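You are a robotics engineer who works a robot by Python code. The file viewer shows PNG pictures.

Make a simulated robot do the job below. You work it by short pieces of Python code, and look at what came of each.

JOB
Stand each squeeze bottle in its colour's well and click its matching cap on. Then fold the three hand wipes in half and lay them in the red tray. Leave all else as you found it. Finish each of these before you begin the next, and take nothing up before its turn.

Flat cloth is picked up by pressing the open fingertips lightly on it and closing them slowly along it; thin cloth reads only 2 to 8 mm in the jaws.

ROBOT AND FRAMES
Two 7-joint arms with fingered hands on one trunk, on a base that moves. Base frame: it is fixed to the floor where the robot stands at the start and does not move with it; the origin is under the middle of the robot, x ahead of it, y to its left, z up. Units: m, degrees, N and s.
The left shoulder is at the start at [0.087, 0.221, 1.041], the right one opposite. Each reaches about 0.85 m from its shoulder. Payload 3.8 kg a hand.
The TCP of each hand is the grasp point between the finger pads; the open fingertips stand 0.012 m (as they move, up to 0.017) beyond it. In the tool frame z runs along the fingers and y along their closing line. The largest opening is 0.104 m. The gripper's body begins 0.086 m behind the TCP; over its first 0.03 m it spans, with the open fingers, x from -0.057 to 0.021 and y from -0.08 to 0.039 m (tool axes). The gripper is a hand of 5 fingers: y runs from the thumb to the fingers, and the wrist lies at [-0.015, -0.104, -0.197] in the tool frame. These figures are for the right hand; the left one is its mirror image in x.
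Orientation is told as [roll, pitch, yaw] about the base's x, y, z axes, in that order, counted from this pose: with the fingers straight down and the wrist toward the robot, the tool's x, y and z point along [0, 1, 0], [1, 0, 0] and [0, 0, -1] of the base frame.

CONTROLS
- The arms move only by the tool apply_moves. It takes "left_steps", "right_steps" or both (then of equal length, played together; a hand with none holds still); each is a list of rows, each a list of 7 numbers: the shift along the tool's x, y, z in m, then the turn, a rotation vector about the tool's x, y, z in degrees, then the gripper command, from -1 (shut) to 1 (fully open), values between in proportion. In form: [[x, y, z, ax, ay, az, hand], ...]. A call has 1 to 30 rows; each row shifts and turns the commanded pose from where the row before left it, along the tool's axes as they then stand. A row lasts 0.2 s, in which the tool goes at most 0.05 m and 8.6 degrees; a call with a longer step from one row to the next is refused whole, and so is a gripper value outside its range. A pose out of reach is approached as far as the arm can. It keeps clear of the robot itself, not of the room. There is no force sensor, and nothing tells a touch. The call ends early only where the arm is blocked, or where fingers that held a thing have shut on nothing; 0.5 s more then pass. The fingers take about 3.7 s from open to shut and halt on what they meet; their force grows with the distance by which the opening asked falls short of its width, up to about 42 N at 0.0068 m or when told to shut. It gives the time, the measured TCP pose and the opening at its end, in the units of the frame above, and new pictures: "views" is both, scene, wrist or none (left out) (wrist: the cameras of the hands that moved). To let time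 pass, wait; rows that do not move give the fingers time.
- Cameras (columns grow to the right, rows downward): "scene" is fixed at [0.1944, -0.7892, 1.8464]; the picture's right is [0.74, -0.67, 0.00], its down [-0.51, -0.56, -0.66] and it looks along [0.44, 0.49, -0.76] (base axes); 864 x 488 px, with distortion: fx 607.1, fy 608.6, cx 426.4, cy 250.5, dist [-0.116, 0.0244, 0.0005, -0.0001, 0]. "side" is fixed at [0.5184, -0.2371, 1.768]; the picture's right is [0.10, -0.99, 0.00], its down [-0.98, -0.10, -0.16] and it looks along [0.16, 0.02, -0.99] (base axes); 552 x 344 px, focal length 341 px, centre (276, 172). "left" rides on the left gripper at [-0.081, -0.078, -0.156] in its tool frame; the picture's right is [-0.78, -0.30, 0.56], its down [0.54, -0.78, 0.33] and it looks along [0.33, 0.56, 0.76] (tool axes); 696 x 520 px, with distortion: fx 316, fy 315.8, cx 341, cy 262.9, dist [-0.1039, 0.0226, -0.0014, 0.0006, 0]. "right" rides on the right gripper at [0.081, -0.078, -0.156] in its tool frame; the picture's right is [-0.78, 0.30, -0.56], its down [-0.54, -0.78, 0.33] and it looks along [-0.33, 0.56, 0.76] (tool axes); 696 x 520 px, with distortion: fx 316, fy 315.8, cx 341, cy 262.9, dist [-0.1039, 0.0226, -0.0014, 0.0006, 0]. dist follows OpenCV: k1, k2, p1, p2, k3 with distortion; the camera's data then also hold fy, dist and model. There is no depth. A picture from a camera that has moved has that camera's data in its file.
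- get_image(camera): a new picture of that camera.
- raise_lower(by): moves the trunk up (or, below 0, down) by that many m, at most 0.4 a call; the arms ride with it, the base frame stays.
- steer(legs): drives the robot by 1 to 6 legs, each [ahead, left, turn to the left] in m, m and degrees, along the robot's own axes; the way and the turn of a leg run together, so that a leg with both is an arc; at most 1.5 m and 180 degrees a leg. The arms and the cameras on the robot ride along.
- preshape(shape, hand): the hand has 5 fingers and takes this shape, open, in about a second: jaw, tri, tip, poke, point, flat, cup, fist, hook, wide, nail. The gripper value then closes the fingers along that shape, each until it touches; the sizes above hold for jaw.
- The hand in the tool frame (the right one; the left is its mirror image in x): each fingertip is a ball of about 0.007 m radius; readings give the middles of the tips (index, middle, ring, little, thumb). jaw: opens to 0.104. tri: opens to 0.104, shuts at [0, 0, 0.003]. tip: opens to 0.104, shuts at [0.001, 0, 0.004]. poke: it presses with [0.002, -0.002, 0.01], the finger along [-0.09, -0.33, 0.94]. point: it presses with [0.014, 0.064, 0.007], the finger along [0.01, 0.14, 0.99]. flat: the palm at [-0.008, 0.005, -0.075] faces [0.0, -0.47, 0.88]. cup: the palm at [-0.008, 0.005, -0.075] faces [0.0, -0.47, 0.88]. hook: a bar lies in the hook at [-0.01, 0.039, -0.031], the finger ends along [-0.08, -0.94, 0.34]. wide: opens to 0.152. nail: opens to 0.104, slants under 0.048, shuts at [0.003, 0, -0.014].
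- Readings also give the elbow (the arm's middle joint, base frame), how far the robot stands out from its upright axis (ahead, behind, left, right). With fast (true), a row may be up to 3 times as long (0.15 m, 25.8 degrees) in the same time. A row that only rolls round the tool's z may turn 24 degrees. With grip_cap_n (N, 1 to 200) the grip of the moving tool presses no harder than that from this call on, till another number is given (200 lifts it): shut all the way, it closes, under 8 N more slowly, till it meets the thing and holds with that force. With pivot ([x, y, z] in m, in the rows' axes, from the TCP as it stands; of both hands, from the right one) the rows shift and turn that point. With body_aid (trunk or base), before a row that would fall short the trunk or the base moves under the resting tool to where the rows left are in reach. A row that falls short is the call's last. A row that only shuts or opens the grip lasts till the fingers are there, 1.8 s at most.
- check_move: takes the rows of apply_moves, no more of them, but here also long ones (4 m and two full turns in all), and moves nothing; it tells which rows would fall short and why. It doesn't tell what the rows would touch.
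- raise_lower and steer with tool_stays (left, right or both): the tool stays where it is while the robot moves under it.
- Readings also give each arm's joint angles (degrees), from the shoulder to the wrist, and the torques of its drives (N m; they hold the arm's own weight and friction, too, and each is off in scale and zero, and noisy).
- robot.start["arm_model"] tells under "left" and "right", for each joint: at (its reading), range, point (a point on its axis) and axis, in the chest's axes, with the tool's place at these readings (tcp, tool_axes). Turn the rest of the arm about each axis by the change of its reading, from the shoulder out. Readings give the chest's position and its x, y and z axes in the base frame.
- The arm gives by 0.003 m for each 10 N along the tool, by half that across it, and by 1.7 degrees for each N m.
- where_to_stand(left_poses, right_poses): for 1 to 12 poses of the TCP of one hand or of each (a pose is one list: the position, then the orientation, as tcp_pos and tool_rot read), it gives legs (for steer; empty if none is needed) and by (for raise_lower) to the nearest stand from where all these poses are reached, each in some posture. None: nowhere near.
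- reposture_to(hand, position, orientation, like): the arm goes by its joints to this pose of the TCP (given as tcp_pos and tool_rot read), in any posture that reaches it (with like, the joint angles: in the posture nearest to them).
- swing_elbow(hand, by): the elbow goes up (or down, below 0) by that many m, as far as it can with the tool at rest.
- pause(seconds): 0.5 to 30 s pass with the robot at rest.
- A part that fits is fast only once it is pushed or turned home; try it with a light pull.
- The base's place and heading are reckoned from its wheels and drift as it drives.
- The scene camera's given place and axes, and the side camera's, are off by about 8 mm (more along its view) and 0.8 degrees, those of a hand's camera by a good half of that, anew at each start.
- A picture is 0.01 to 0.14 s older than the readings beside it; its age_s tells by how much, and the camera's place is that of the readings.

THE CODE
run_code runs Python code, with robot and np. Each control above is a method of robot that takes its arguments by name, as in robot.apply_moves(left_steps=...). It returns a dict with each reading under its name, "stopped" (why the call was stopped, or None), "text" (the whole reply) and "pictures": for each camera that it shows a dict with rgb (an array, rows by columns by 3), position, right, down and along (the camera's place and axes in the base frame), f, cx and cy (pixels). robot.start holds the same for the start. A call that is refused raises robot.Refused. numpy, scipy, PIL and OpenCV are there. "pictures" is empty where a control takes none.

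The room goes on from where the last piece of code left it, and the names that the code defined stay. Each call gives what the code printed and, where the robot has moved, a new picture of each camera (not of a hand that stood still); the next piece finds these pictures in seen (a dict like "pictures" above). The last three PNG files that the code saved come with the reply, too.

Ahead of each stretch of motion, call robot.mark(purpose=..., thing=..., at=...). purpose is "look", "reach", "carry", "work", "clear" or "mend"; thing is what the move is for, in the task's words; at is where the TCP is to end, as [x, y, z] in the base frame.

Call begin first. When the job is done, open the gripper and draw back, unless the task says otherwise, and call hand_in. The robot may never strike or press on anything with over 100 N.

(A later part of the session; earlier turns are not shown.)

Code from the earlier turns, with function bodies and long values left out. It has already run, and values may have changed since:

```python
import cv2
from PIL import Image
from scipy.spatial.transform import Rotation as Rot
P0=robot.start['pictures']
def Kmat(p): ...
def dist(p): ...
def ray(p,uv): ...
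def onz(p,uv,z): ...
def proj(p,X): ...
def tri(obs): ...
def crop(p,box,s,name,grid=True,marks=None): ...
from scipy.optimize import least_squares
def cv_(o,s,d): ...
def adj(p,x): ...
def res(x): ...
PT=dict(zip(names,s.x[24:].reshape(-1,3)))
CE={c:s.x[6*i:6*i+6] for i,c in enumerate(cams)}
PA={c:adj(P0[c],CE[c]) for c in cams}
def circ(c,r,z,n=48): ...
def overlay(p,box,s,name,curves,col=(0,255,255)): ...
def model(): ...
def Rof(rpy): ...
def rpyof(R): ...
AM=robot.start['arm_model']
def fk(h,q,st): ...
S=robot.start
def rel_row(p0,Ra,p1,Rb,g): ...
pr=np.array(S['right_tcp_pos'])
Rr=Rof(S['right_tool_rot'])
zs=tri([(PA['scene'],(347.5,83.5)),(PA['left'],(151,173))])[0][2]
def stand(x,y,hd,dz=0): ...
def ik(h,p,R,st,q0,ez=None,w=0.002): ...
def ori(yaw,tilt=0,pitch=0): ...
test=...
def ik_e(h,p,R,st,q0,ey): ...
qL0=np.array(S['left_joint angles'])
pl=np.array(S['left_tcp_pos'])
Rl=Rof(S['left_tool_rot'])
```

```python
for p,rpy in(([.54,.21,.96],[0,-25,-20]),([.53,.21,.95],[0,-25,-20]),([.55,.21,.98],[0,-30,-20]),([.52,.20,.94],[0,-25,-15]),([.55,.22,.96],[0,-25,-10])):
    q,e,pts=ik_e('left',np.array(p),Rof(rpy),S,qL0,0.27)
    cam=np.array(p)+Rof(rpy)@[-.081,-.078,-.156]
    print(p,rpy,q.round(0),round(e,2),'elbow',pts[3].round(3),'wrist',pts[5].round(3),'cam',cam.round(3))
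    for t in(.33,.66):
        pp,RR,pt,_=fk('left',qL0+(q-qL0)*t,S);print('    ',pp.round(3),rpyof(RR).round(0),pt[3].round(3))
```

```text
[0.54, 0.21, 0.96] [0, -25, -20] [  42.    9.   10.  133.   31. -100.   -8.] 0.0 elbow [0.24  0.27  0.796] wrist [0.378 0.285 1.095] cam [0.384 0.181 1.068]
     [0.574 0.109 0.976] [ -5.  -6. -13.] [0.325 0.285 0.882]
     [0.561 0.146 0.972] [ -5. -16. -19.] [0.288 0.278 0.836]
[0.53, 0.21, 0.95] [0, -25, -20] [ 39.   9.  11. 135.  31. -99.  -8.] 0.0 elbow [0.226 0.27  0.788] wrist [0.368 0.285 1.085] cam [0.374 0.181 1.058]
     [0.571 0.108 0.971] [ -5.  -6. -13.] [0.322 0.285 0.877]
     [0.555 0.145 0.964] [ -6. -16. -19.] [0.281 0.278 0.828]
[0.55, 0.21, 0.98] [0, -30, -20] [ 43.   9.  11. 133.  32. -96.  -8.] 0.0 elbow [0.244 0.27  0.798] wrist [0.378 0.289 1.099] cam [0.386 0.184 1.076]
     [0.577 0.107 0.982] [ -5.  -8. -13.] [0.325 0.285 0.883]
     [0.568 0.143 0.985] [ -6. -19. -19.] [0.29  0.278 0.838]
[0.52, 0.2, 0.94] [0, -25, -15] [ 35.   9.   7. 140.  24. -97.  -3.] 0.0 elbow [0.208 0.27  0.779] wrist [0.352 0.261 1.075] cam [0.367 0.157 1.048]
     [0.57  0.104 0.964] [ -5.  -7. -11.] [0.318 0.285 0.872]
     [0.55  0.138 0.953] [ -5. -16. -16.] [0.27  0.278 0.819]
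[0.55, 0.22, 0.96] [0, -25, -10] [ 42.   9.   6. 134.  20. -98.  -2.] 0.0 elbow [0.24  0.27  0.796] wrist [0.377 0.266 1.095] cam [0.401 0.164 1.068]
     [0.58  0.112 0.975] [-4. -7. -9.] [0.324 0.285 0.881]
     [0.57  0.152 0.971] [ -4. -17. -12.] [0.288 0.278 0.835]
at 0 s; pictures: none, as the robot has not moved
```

```python
def show(r):
    for k in('stopped','clock','left_tcp_pos','left_tool_rot','left_width','left_elbow','right_tcp_pos','right_tool_rot','right_width','right_elbow','right_joint angles','robot x, y, heading','chest position','stands out'):
        if k in r: print(k,r[k],end='; ')
    print()
pL=[.525,.20,.945];rL=[0,-25,-17]
q,e,pts=ik_e('left',np.array(pL),Rof(rL),S,qL0,0.27);print(q,e,pts[3])
robot.mark(purpose='clear',thing='left hand, out of the way of the squeeze bottles',at=pL)
ST=robot.reposture_to(hand='left',position=pL,orientation=rL,like=[float(v) for v in q])
print(ST['text'])
```

```text
[ 36.5301   8.8802   7.4853 138.1302  26.8243 -97.7648  -4.3406] 4.2317991944476674e-05 [0.2168 0.27   0.7827]
clock: 1.2
left_tcp_pos: [0.593, 0.1377, 0.9684]
left_tool_rot: [-2.2, -3.5, 0.6]
left_width: 0.1036
left_shape: jaw
left_fingertips: [[-0.0061, 0.0583, 0.0036], [0.0112, 0.0587, 0.0038], [0.0276, 0.0599, 0.0], [0.044, 0.0563, -0.0179], [-0.0002, -0.0595, 0.0024]]
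left_joint angles: [74.2, 23.6, -30.1, 106.9, 31.9, -108.7, 37.8]
left_joint torques: [16.39, -0.31, 5.37, 3.3, -0.41, 0.64, -0.1]
left_elbow: [0.333, 0.325, 0.92]
right_tcp_pos: [0.3851, -0.3334, 1.0331]
right_tool_rot: [-0.2, -0.4, -0.5]
right_width: 0.1036
right_shape: jaw
right_fingertips: [[0.0069, 0.0575, 0.0028], [-0.0113, 0.0593, 0.004], [-0.0281, 0.0588, 0.0], [-0.0439, 0.058, -0.0186], [0.0008, -0.0579, 0.0017]]
right_joint angles: [67.7, 123.9, -22.7, 133.3, 112.2, -65.0, 27.6]
right_joint torques: [2.42, 6.4, 5.46, -4.5, -0.34, 0.79, -0.06]
right_elbow: [-0.0168, -0.4701, 1.1569]
trunk travel left (down, up): [-0.133, 0.324]
robot x, y, heading: [-0.0034, -0.0016, 0.0]
stands out: [0.67, 0.32, 0.4, 0.54]
chest position: [0.0436, 0.0085, 1.053]
chest axes: [[0.964, -0.002, -0.2658], [-0.0002, 1.0, -0.0081], [0.2658, 0.0078, 0.964]]
stopped (left hand): the arm was blocked; the commanded pose is now the measured one
at 1 s; pictures: scene, left, side
```

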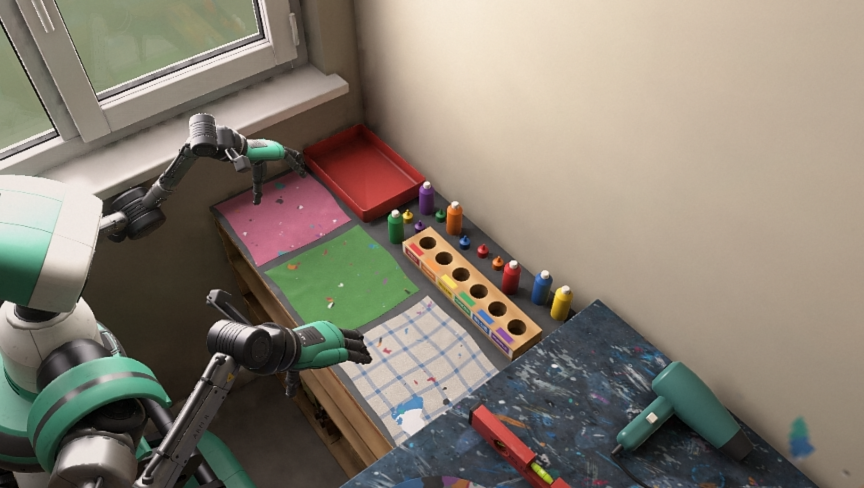

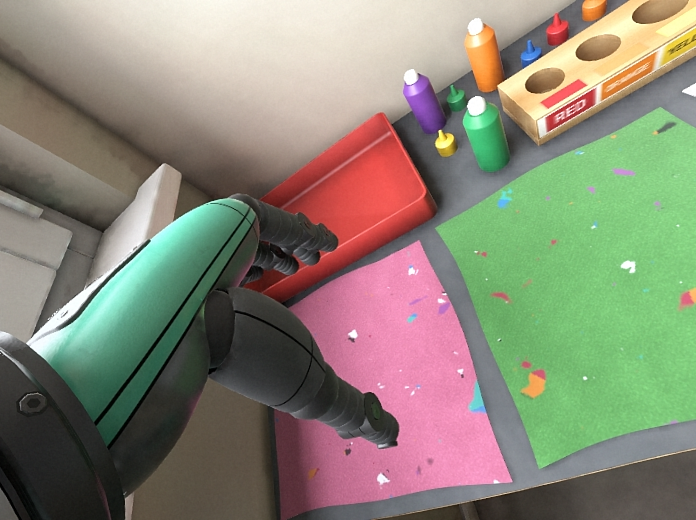

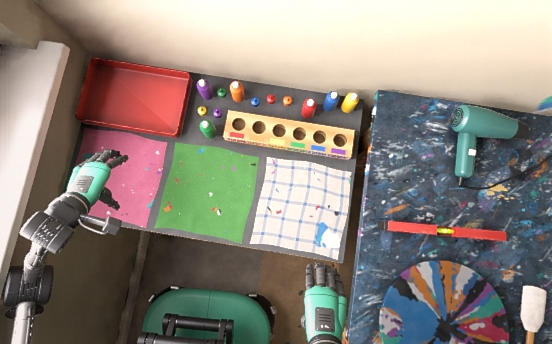

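```python
robot.mark(purpose='reach',thing='green squeeze bottle',at=[0.78,-0.005,0.968])
ST=robot.steer(legs=[[0.183,-0.093,-4.0]])
print(ST['text'])
```

```text
clock: 3.7
left_tcp_pos: [0.782, -0.0044, 0.9676]
left_tool_rot: [-2.1, -3.4, -3.6]
left_width: 0.1036
left_shape: jaw
left_fingertips: [[-0.0061, 0.0583, 0.0036], [0.0112, 0.0587, 0.0038], [0.0276, 0.0599, 0.0], [0.044, 0.0563, -0.0179], [-0.0002, -0.0595, 0.0024]]
left_joint angles: [74.2, 23.6, -30.1, 106.9, 31.9, -108.7, 37.8]
left_joint torques: [16.87, -0.09, 5.99, 4.06, -0.35, 0.52, -0.13]
left_elbow: [0.5358, 0.2011, 0.9201]
right_tcp_pos: [0.541, -0.4593, 1.0324]
right_tool_rot: [-0.2, -0.3, -4.6]
right_width: 0.1036
right_shape: jaw
right_fingertips: [[0.0069, 0.0575, 0.0028], [-0.0113, 0.0593, 0.004], [-0.0281, 0.0588, 0.0], [-0.0439, 0.058, -0.0186], [0.0008, -0.0579, 0.0017]]
right_joint angles: [67.6, 123.9, -22.7, 133.3, 112.1, -65.0, 27.6]
right_joint torques: [2.19, 5.88, 5.83, -4.79, -0.17, 0.64, -0.06]
right_elbow: [0.1297, -0.566, 1.1571]
trunk travel left (down, up): [-0.132, 0.324]
robot x, y, heading: [0.1809, -0.0949, -4.3]
stands out: [0.67, 0.36, 0.4, 0.54]
chest position: [0.2252, -0.0936, 1.053]
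chest axes: [[0.9612, -0.0711, -0.2665], [0.0716, 0.9974, -0.0079], [0.2664, -0.0115, 0.9638]]
at 4 s; pictures: scene, right, left, side
```

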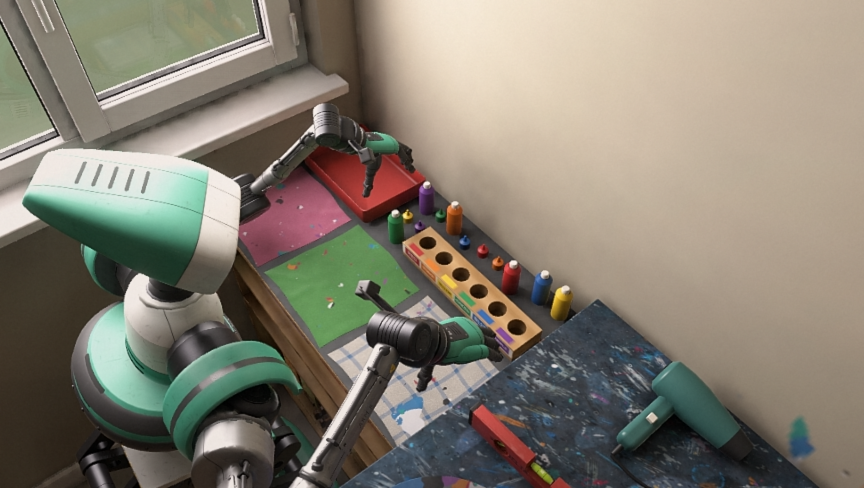

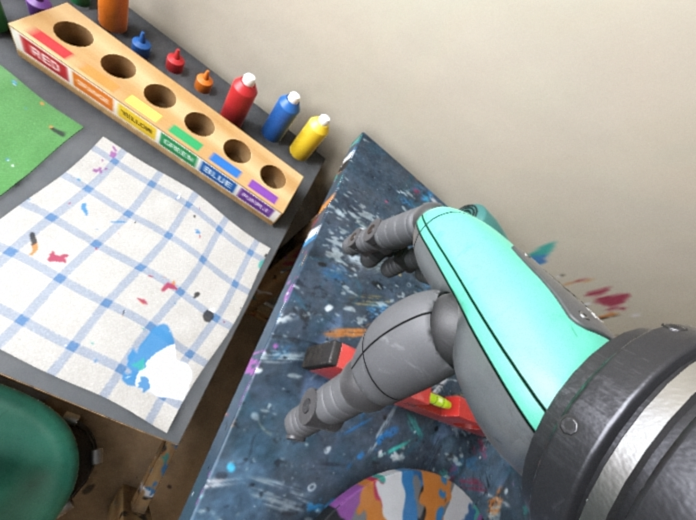

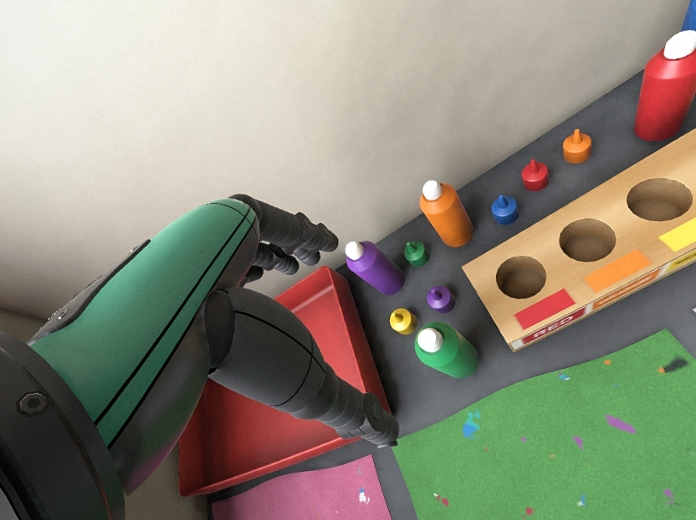

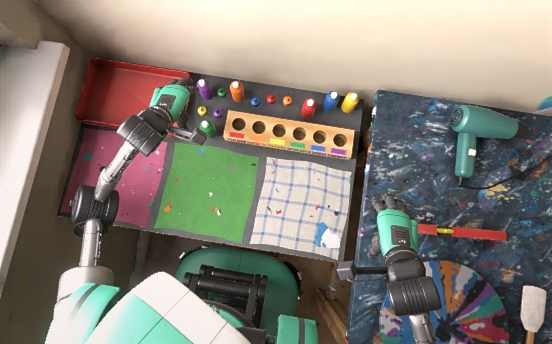

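```python
V1={k:dict(v) for k,v in seen.items()};ST1=ST
ST=robot.preshape(shape='tri',hand='left')
print(ST['left_fingertips'],ST['left_width'],ST['left_tcp_pos'])
r=robot.get_image(camera='left');V1b=r['pictures']['left']
r=robot.get_image(camera='scene');sc=r['pictures']['scene']
r=robot.get_image(camera='side');sd=r['pictures']['side']
crop(sc,(290,90,450,230),7,'a.png');crop(sd,(100,60,240,180),8,'b.png')
```

```text
[[-0.0083, 0.0583, 0.0037], [0.0089, 0.0593, 0.0035], [0.0248, -0.0056, -0.0498], [0.0373, -0.0089, -0.0564], [-0.0002, -0.0595, 0.0024]] 0.1021 [0.7816, -0.0038, 0.9685]
at 5 s; pictures: scene, side, a.png, b.png
```

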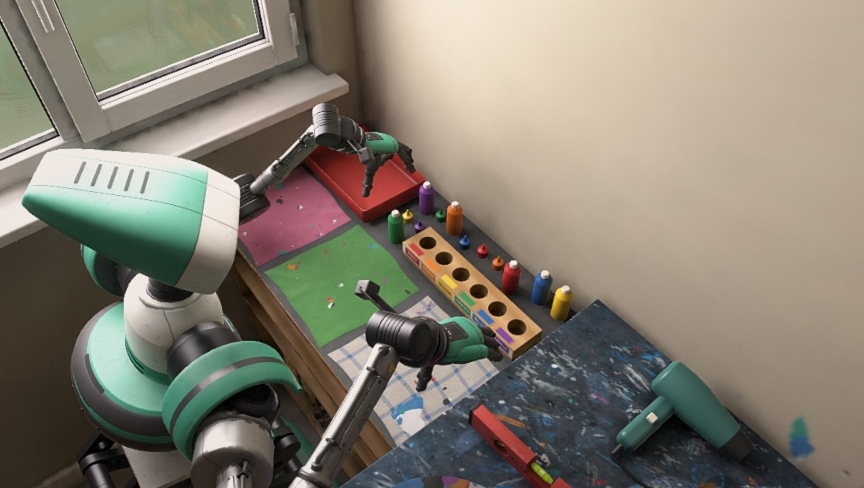

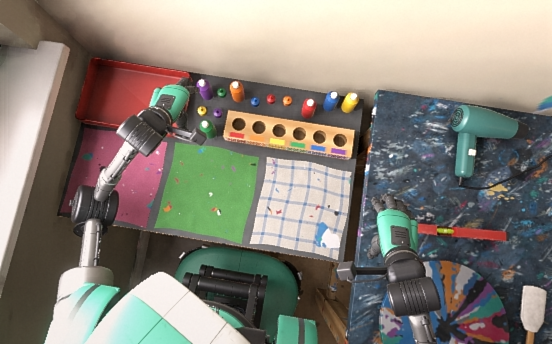

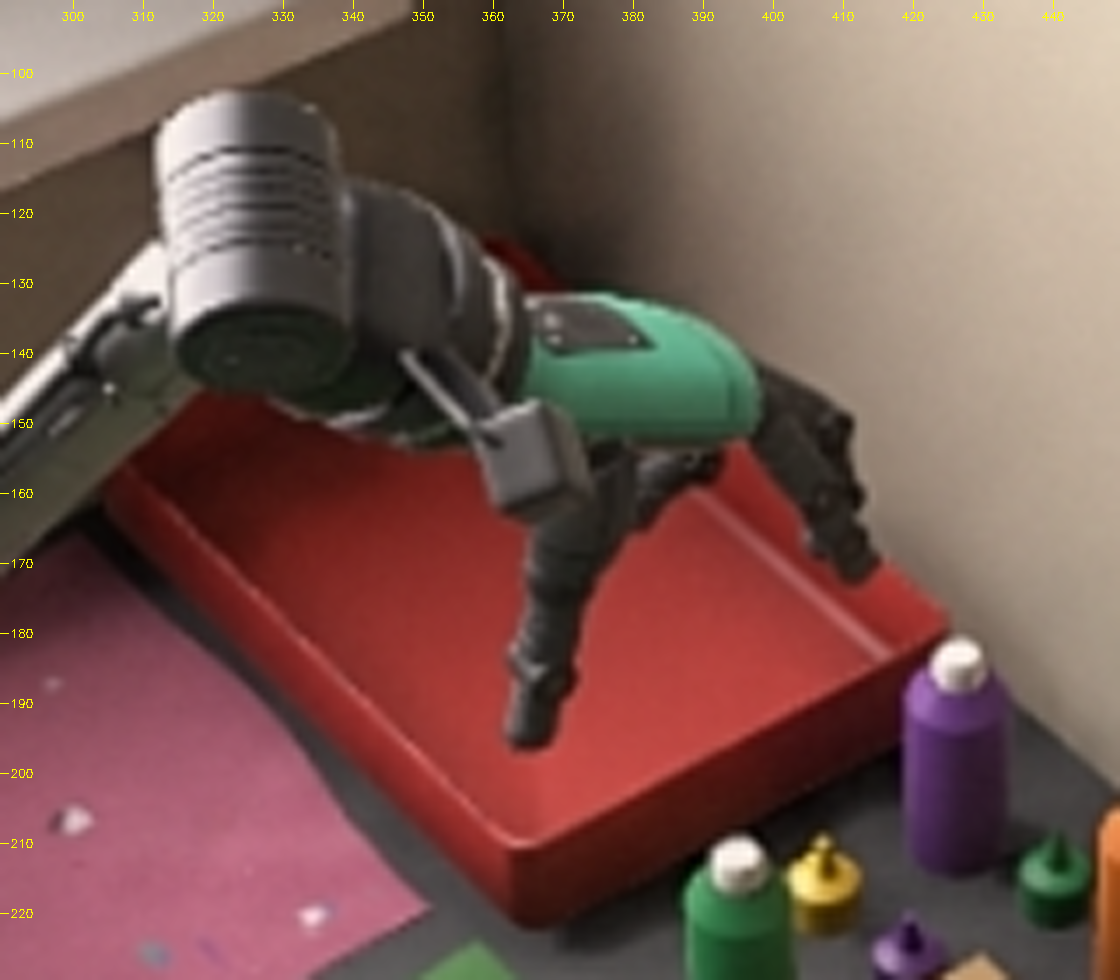

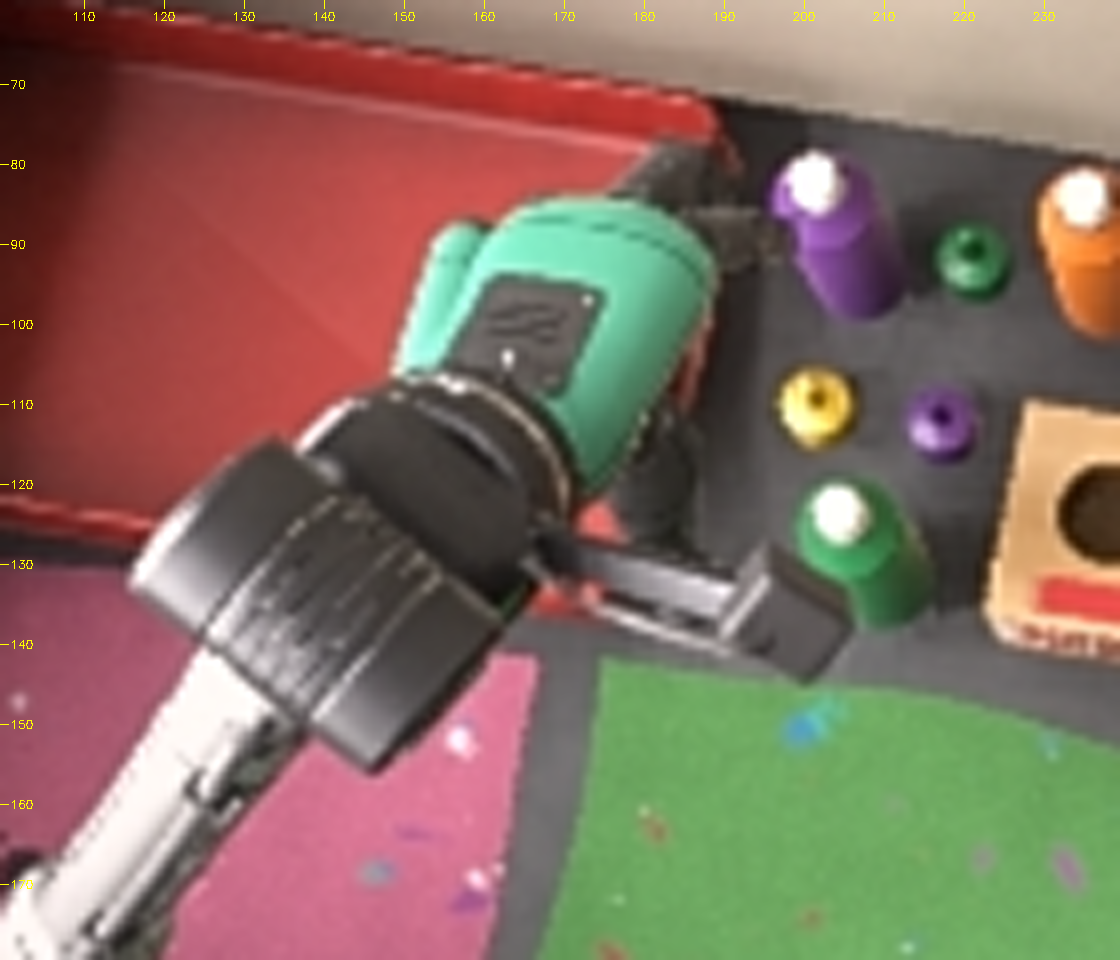

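```python
from scipy.ndimage import map_coordinates, gaussian_filter
HUE=dict(r=(356,14),o=(27,11),y=(50,11),g=(140,25),b=(218,18),p=(275,22))
WELL=dict(r=0,o=1,y=2,g=3,b=4,p=5)
W=dict(zt=0.807,zr=0.848,rx=0.7815,ry=-0.2573,ra=np.radians(-3.8),pitch=0.0571,rw=0.0187,rl=0.1793,rf=-0.0432,rb=0.0352,
       Rb=0.017,hb=0.072,hs=0.079,Rn=0.0077,hn=0.089,Rc=0.0125,hc=0.016,hz=0.0345,rz0=0.004,rz1=0.0018)
for k in 'roygbp':
    for t in 'bc':
        W[t+k+'x'],W[t+k+'y']=PT[t+k][:2];W[t+k+'z']=0.;W[t+k+'a']=0.;W[t+k+'b']=0.
def rackpt(W,u,v,z): 
    c,s=np.cos(W['ra']),np.sin(W['ra']);u=np.asarray(u,float);v=np.asarray(v,float)
    return np.stack([W['rx']+c*u-s*v,W['ry']+s*u+c*v,z+0*u+0*v],-1)
def wellc(W,i): return rackpt(W,0,(2.5-i)*W['pitch'],W['zr'])
def frame(W,n):
    a=np.array([W[n+'a'],W[n+'b'],1.]);a/=np.linalg.norm(a)
    e1=np.cross([0,1,0],a);e1/=np.linalg.norm(e1);e2=np.cross(a,e1)
    h0=0.06 if n[0]=='b' else 0.008
    return np.array([W[n+'x'],W[n+'y'],W['zt']+W[n+'z']+h0])-a*h0,e1,e2,a
def parts(W,n):
    if n[0]=='b': return [[(W['Rb'],0.001),(W['Rb'],W['hb']),(W['Rn']+.001,W['hs'])],[(W['Rn'],W['hs']),(W['Rn'],W['hn'])]]
    return [[(W['Rc'],0.0),(W['Rc'],W['hc']),(W['rz0'],W['hc']+.002)],[(W['rz0'],W['hc']+.002),(W['rz1'],W['hz'])]]
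def revpts(W,n,pi,seg,t,ang):
    o,e1,e2,a=frame(W,n);pr=np.array(parts(W,n)[pi])
    seg=np.asarray(seg);s1=np.minimum(seg+1,len(pr)-1)
    rh=pr[seg]*(1-t[:,None])+pr[s1]*t[:,None]
    return o+rh[:,1:2]*a+rh[:,0:1]*(np.cos(ang)[:,None]*e1+np.sin(ang)[:,None]*e2)
def fproj(p,X):
    X=X-p['position'];z=X@p['along'];z=np.maximum(z,1e-3);x=X@p['right']/z;y=X@p['down']/z
    k=dist(p);r2=np.minimum(x*x+y*y,2.6);f=1+k[0]*r2+k[1]*r2*r2
    xd=x*f+2*k[2]*x*y+k[3]*(r2+2*x*x);yd=y*f+k[2]*(r2+2*y*y)+2*k[3]*x*y
    return np.stack([p['f']*xd+p['cx'],p.get('fy',p['f'])*yd+p['cy']],-1)
NA=72
def hull(p,W,n,pi):
    m=len(parts(W,n)[pi]);seg=np.repeat(np.arange(m),NA);ang=np.tile(np.arange(NA)*2*np.pi/NA,m)
    uv=fproj(p,revpts(W,n,pi,seg,np.zeros(len(seg)),ang))
    idx=cv2.convexHull(uv.astype(np.float32),returnPoints=False).ravel()
    return seg[idx],ang[idx],uv[idx]
def samples(p,W,objs,step=2.0):
    """list of groups: name, part, point function, outward normals"""
    G=[]
    for n in objs:
        if n[0] in 'bc':
            if (frame(W,n)[0]-p['position'])@p['along']<0.03: continue
            for pi in(0,1):
                seg,ang,uv=hull(p,W,n,pi);c=uv.mean(0);L=[]
                acc=0
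                for i in range(len(seg)):
                    j=(i+1)%len(seg);d=uv[j]-uv[i];l=np.linalg.norm(d)
                    if l<1e-6: continue
                    nr=np.array([d[1],-d[0]])/l
                    if nr@(uv[i]-c)<0: nr=-nr
                    if seg[i]==seg[j]:
                        acc+=l
                        if acc>=step: L.append((seg[i],0,ang[i],*nr));acc=0
                    elif abs(seg[i]-seg[j])==1 and l>step:
                        a=np.angle(np.exp(1j*ang[i])+np.exp(1j*ang[j]))
                        for t in np.arange(step/2,l,step)/l: L.append((min(seg[i],seg[j]),t,a,*nr))
                if not L: continue
                L=np.array(L)
                G.append([n,pi,L[:,:3],L[:,3:]])
        elif n[0]=='w':
            ang=np.arange(48)*2*np.pi/48;L=np.c_[ang,ang,ang]
            a=fproj(p,gpts(W,n,0,L+.01));b=fproj(p,gpts(W,n,0,L-.01));d=a-b;nr=np.c_[d[:,1],-d[:,0]];nr/=np.linalg.norm(nr,axis=1,keepdims=True)+1e-9
            nr*=np.sign(((a-a.mean(0))*nr).sum(1))[:,None];G.append([n,0,L,nr])
        elif n=='rack':
            for e,N in((0,70),(1,16),(2,16),(3,70)):
                t=np.linspace(.03,.97,N);L=np.c_[t,t,t]
                a=fproj(p,gpts(W,n,e,L+.005));b=fproj(p,gpts(W,n,e,L-.005));d=a-b;nr=np.c_[d[:,1],-d[:,0]];nr/=np.linalg.norm(nr,axis=1,keepdims=True)+1e-9
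                X=gpts(W,n,e,L);out={0:(1,0),1:(0,1),2:(0,-1),3:(-1,0)}[e];ov=rackpt(W,*out,0)-rackpt(W,0,0,0)
                if ov@(p['position']-X.mean(0))>-0.005: continue   # only edges that are silhouettes
                nr*=np.sign(((fproj(p,X+ov*.002)-fproj(p,X))*nr).sum(1))[:,None];G.append([n,e,L,nr])
    return G
def gpts(W,n,pi,L):
    if n=='rack':
        t=L[:,0]
        if pi in(0,3): return rackpt(W,(W['rb'] if pi==0 else W['rf'])+0*t,(2*t-1)*W['rl'],W['zr'])
        return rackpt(W,W['rf']+(W['rb']-W['rf'])*t,(1 if pi==1 else -1)*W['rl']+0*t,W['zr'])
    if n[0]=='w':
        c=wellc(W,int(n[1]));return c+W['rw']*np.c_[np.cos(L[:,0]),np.sin(L[:,0]),0*L[:,0]]
    return revpts(W,n,pi,L[:,0].astype(int),L[:,1],L[:,2])
def hsv(c):
    return cv2.cvtColor(np.clip(c/255.,0,1).astype(np.float32).reshape(-1,1,3),cv2.COLOR_RGB2HSV).reshape(c.shape)
def member(c,n,pi):
    H=hsv(c);h,s,v=H[...,0],H[...,1],H[...,2]
    if n=='rack' or n[0]=='w': return (abs(h-35)<16)&(s>.2)&(s<.68)&(v>.35)
    if n[0]=='b' and pi==1: return (s<.16)&(v>.62)
    h0,dh=HUE[n[1]];return (abs((h-h0+180)%360-180)<dh)&(s>(.6 if n[1]=='o' else .5 if n[1] in 'yr' else .35))&(v>.1)
ALL=['rack']+['w%d'%i for i in range(6)]+[t+k for t in 'bc' for k in 'roygbp']
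def hidden(p,W,X,n,pi):
    """is X hidden by another solid (sampled along the sight line)"""
    d=p['position']-X;d/=np.linalg.norm(d,axis=1,keepdims=True)
    Q=X[:,None,:]+d[:,None,:]*np.arange(.002,.16,.002)[None,:,None];hid=np.zeros(len(X),bool)
    for m in ALL[7:]:
        o,e1,e2,a=frame(W,m);D=Q-o;h=D@a;r=np.sqrt(np.maximum((D*D).sum(-1)-h*h,0))
        for k,pr in enumerate(parts(W,m)):
            if m==n and k==pi: continue
            pr=np.array(pr);mg=0.0 if m==n else .0015
            hid|=((h>pr[0,1])&(h<pr[-1,1]+mg)&(r<np.interp(h,pr[:,1],pr[:,0])+mg)).any(1)
    if n!='rack' and n[0]!='w':
        c,s=np.cos(W['ra']),np.sin(W['ra']);Q=np.concatenate([X[:,None],Q],1);dx=Q[...,0]-W['rx'];dy=Q[...,1]-W['ry'];u=c*dx+s*dy;v=-s*dx+c*dy
        hid|=((u>W['rf']-.001)&(u<W['rb']+.001)&(abs(v)<W['rl']+.001)&(Q[...,2]<W['zr']+.001)).any(1)
    return hid
def match(p,W,objs,rng,mask=None,step=2.0):
    im=p['rgb'].astype(np.float32);Hh,Ww=im.shape[:2];M=[]
    ts=np.arange(-rng-3,rng+3.01,.25)
    for n,pi,L,nr in samples(p,W,objs,step):
        X=gpts(W,n,pi,L);uv=fproj(p,X)
        ok=(uv[:,0]>rng+4)&(uv[:,0]<Ww-rng-5)&(uv[:,1]>rng+4)&(uv[:,1]<Hh-rng-5)&((X-p['position'])@p['along']>.03)
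        if not ok.any(): continue
        ok&=~hidden(p,W,X,n,pi)
        if n[0] in 'bc':
            if pi==1: ok&=~((L[:,0]==0)&(L[:,1]==0)) if n[0]=='c' else True
            else: ok&=L[:,0]<2
        if mask is not None: ok&=~mask[np.clip(uv[:,1].round().astype(int),0,Hh-1),np.clip(uv[:,0].round().astype(int),0,Ww-1)]
        if not ok.any(): continue
        L,nr,uv=L[ok],nr[ok],uv[ok]
        Q=uv[:,None,:]+nr[:,None,:]*ts[None,:,None]
        C=np.stack([map_coordinates(im[...,c],[Q[...,1],Q[...,0]],order=1) for c in range(3)],-1)
        Cs=gaussian_filter(C,(0,2,0));g=np.linalg.norm(np.gradient(Cs,axis=1),axis=-1)*4
        mem=member(C,n,pi);val=C.max(-1);k=7
        mi=np.roll(mem,k,1);mo=np.roll(mem,-k,1)
        if n[0]=='w': good=mo&(np.roll(val,-k,1)>np.roll(val,k,1)+12)
        else: good=mi&~mo
        pk=(g>=np.roll(g,1,1))&(g>np.roll(g,-1,1))&good&(abs(ts)<=rng)&(g>6)
        sc=np.where(pk,np.sqrt(g)*np.exp(-.5*(ts/rng)**2),0);j=sc.argmax(1);ok=sc.max(1)>0
        if not ok.any(): continue
        i=np.arange(len(j))[ok];j=j[ok];a,b,c=g[i,j-1],g[i,j],g[i,j+1]
        t=ts[j]+.25*.5*(a-c)/(a-2*b+c-1e-9)
        M.append((n,pi,L[ok],nr[ok],uv[ok]+nr[ok]*t[:,None]))
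    return M
def eres(p,W,M):
    return np.concatenate([((fproj(p,gpts(W,n,pi,L))-uv)*nr).sum(1) for n,pi,L,nr,uv in M]) if M else np.zeros(0)
def draw(p,W,M,box,s,name,objs=None):
    im=crop(p,box,s,name);f=lambda u:np.round((u-np.array(box[:2])+.5)*s).astype(np.int32)
    for n,pi,L,nr in samples(p,W,objs or ALL,1.0):
        X=gpts(W,n,pi,L);uv=fproj(p,X)[~hidden(p,W,X,n,pi)]
        for u in f(uv):
            if abs(u).max()<5000: cv2.circle(im,tuple(int(v) for v in u),1,(0,255,255),-1)
    for m in M:
        for u in f(m[4]): cv2.circle(im,tuple(int(v) for v in u),1,(255,0,255),-1)
    Image.fromarray(im).save(name)
def fit(views,W,free={},objs=None,rngs=(8,4,2.5,2),e0=None,sig=(.006,.8),verbose=True,masks=None):
    """views: list of pictures; free: {world key: prior sigma}. Returns corrected cameras and world."""
    objs=objs or ALL;keys=list(free);nv=len(views)
    e0=np.zeros((nv,6)) if e0 is None else np.array(e0).reshape(nv,6)
    sc=np.r_[np.tile([sig[0]]*3+[np.radians(sig[1])]*3,nv),[free[k] for k in keys]]
    x0=np.r_[e0.ravel(),[W[k] for k in keys]];x=np.zeros(len(x0))
    def un(x):
        y=x0+x*sc;Wn=dict(W);Wn.update(zip(keys,y[6*nv:]));return [adj(p,y[6*i:6*i+6]) for i,p in enumerate(views)],Wn,y[:6*nv].reshape(nv,6)
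    for rng in rngs:
        ps,Wn,_=un(x);Ms=[match(p,Wn,objs,rng,None if masks is None else masks[i]) for i,p in enumerate(ps)]
        c=max(.4,rng/6)
        def f(x):
            ps,Wn,_=un(x);r=np.concatenate([eres(p,Wn,M) for p,M in zip(ps,Ms)])
            return np.r_[np.sign(r)*np.sqrt(np.log1p((r/c)**2))*c/.8,x]
        s=least_squares(f,x,max_nfev=12);x=s.x
    ps,Wn,E=un(x)
    sd=np.sqrt(np.diag(np.linalg.inv(s.jac.T@s.jac)))*sc
    if verbose:
        for p,M,e in zip(ps,Ms,E):
            r=eres(p,Wn,M);print('cam',(e[:3]*1000).round(1),np.degrees(e[3:]).round(2),'n',len(r),'mad',np.median(abs(r)).round(2))
    Wn['_sd']=dict(zip(keys,sd[6*nv:]))
    return ps,Wn,E,Ms
import time;t0=time.time()
ps,W1,E,Ms=fit([V1['left'],V1['right']],W,e0=[CE['left'],CE['right']])
print(time.time()-t0)
draw(ps[0],W1,Ms[0],(330,20,696,390),3,'a.png');draw(ps[1],W1,Ms[1],(0,0,350,230),4,'b.png')
```

```text
cam [-2.  -2.7 -4.7] [ 0.31 -0.15  0.24] n 721 mad 0.36
cam [-0.2  2.6  4.3] [0.17 0.52 0.17] n 660 mad 0.15
2.929805040359497
at 5 s; pictures: a.png, b.png
```

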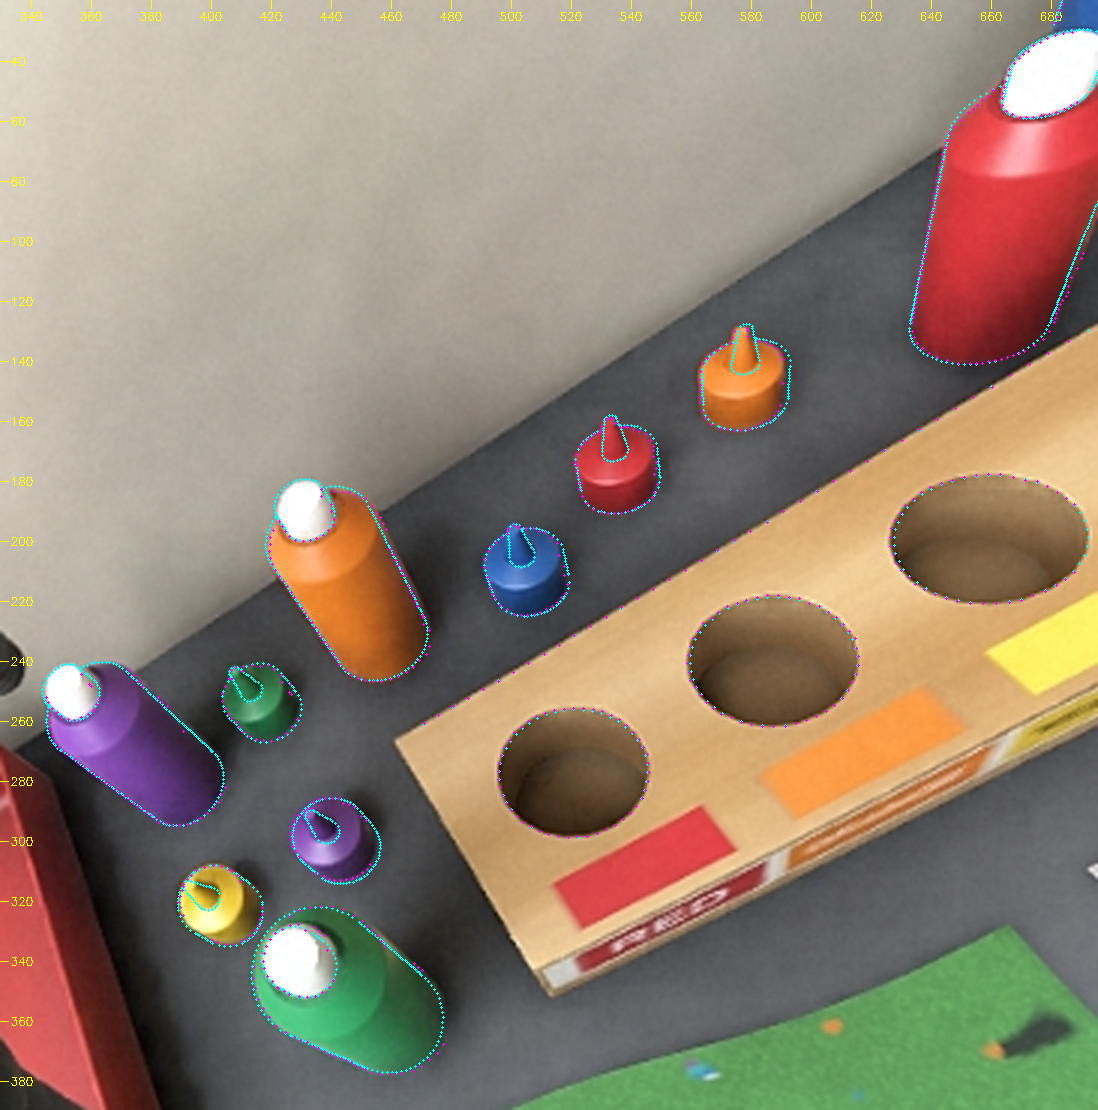

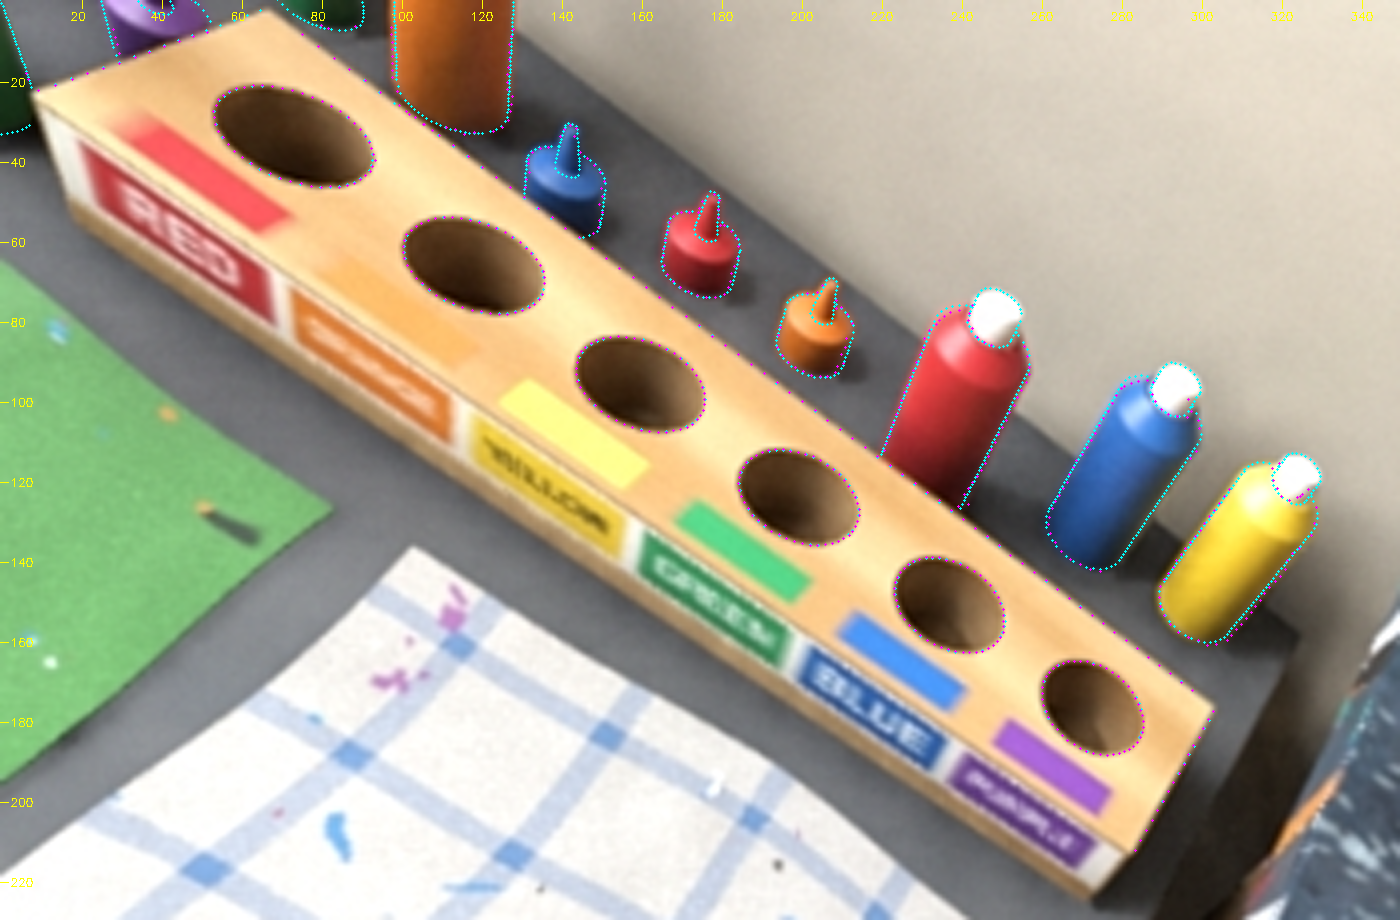

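```python
free=dict(zt=.003,zr=.003,rx=.003,ry=.003,ra=.01,pitch=.001,rw=.001,rl=.002,rb=.002,Rb=.001,hb=.003,hs=.002,Rn=.001,hn=.003,Rc=.001,hc=.002,hz=.002,rz0=.001,rz1=.001)
for k in 'roygbp':
    for t in 'bc': free[t+k+'x']=.003;free[t+k+'y']=.003
t0=time.time()
ps,W2,E2,Ms=fit([V1['left'],V1['right'],P0['left'],P0['right'],P0['scene']],W,free,rngs=(3,2),e0=[E[0],E[1],CE['left'],CE['right'],CE['scene']],sig=(.004,.5))
print(time.time()-t0)
for k in free: print(k,round(W2[k],4),round((W2[k]-W[k])*1000,1),round(W2['_sd'][k]*1000,2),end=' | ')
draw(ps[0],W2,Ms[0],(330,150,620,390),4,'a.png')
```

```text
cam [-3.6 -2.9 -4.2] [ 0.33 -0.47  0.29] n 715 mad 0.2
cam [-1.5  2.2  2.8] [0.21 0.21 0.22] n 651 mad 0.12
cam [-0.7 -3.2 -4.5] [ 0.33 -0.61  0.22] n 450 mad 0.18
cam [1.3 2.1 1.8] [0.11 0.07 0.11] n 645 mad 0.18
cam [-2.   1.1 -0.2] [ 0.48 -0.07  0.3 ] n 636 mad 0.11
18.280020236968994
zt 0.8081 1.1 1.64 | zr 0.8486 0.6 1.55 | rx 0.7817 0.2 0.8 | ry -0.2573 -0.0 0.78 | ra -0.0662 0.1 2.64 | pitch 0.057 -0.1 0.14 | rw 0.0188 0.1 0.06 | rl 0.179 -0.3 0.47 | rb 0.0354 0.2 0.15 | Rb 0.0173 0.3 0.07 | hb 0.0696 -2.4 0.39 | hs 0.0796 0.6 0.35 | Rn 0.0081 0.4 0.12 | hn 0.0877 -1.3 0.46 | Rc 0.012 -0.5 0.09 | hc 0.016 -0.0 0.31 | hz 0.0336 -0.9 0.61 | rz0 0.0055 1.5 0.37 | rz1 0.0018 0.0 0.31 | brx 0.8565 -0.0 0.87 | bry -0.3059 -0.4 0.84 | crx 0.8844 0.4 0.83 | cry -0.1962 0.5 0.81 | box 0.8867 -0.4 0.86 | boy -0.0999 -0.1 0.83 | cox 0.8834 1.0 0.85 | coy -0.2439 0.9 0.83 | byx 0.8854 -0.3 1.12 | byy -0.4208 0.0 1.0 | cyx 0.8288 0.2 0.93 | cyy -0.0018 -0.1 0.93 | bgx 0.7696 -0.3 0.86 | bgy -0.0319 -0.2 0.87 | cgx 0.8895 0.6 0.93 | cgy -0.0511 0.4 0.89 | bbx 0.8843 -0.1 0.97 | bby -0.3678 -0.5 0.92 | cbx 0.8714 0.5 0.83 | cby -0.151 0.3 0.81 | bpx 0.8836 0.1 0.95 | bpy -0.0088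 -0.1 0.92 | cpx 0.8272 1.1 0.87 | cpy -0.0473 0.4 0.87 |
at 5 s; pictures: a.png
```

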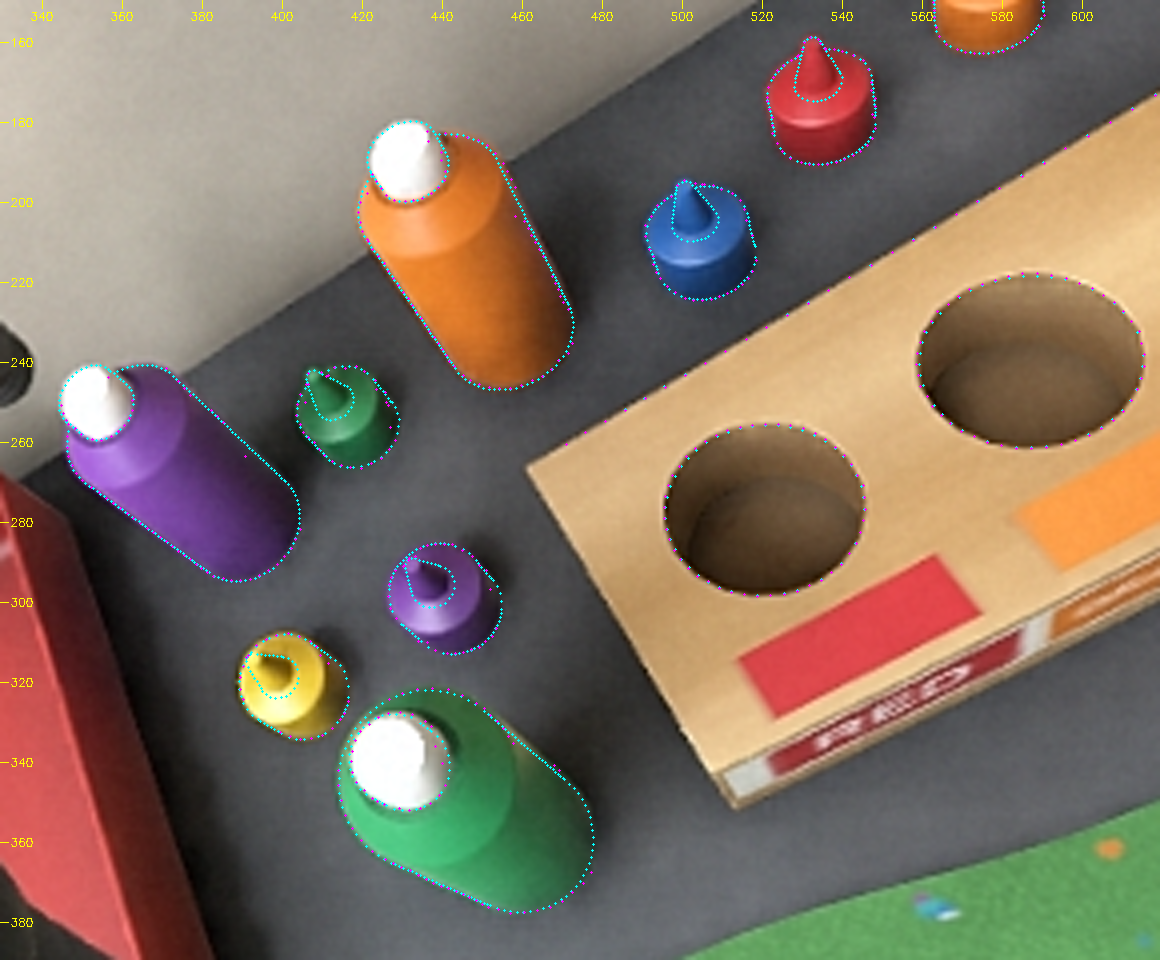

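```python
W=dict(W2);W['rz0']=.0042;W['rz1']=.002;W.pop('_sd')
EL,ER=E2[0],E2[1];PL1,PR1=ps[0],ps[1]
overlay(PL1,(480,200,640,310),8,'a.png',[circ(wellc(W,i),W['rw'],z) for i in(0,1) for z in(.8486,.818,.812)])
CAMT={'left':np.array([-.081,-.078,-.156]),'right':np.array([.081,-.078,-.156])}
def tipsdraw(p,st,h,box,s,name):
    R=Rof(st[h+'_tool_rot']);T=np.array(st[h+'_fingertips'])@R.T+st[h+'_tcp_pos'];cs=[]
    for t in T:
        d=t-p['position'];d/=np.linalg.norm(d);e1=np.cross(d,[0,0,1]);e1/=np.linalg.norm(e1);e2=np.cross(d,e1)
        a=np.linspace(0,2*np.pi,40)[:,None];cs.append(t+.007*(np.cos(a)*e1+np.sin(a)*e2))
    q=dict(p);q['rgb']=(255*(p['rgb']/255.)**.6).astype(np.uint8)
    overlay(q,box,s,name,cs)
tipsdraw(V1b,ST,'left',(230,190,430,470),4,'b.png')
tipsdraw(V1['right'],ST1,'right',(260,190,460,470),4,'c.png')
print(Rof(ST['left_tool_rot']).T@(V1b['position']-ST['left_tcp_pos']))
print(onz(PL1,[(336,267),(374,244),(421,213.5),(458,190),(550,131),(643,69)],W['zt']))
print(onz(PR1,[(130,7),(220,76),(287,133),(324,159)],W['zt']))
```

```text
[-0.0805 -0.0768 -0.1558]
[[ 0.9503  0.0485  0.8081]
 [ 0.9439 -0.012   0.8081]
 [ 0.9394 -0.0814  0.8081]
 [ 0.9354 -0.1318  0.8081]
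 [ 0.9268 -0.2478  0.8081]
 [ 0.9213 -0.3548  0.8081]]
[[ 0.9408 -0.0915  0.8081]
 [ 0.9293 -0.252   0.8081]
 [ 0.9091 -0.3895  0.8081]
 [ 0.91   -0.4672  0.8081]]
at 5 s; pictures: a.png, b.png, c.png
```

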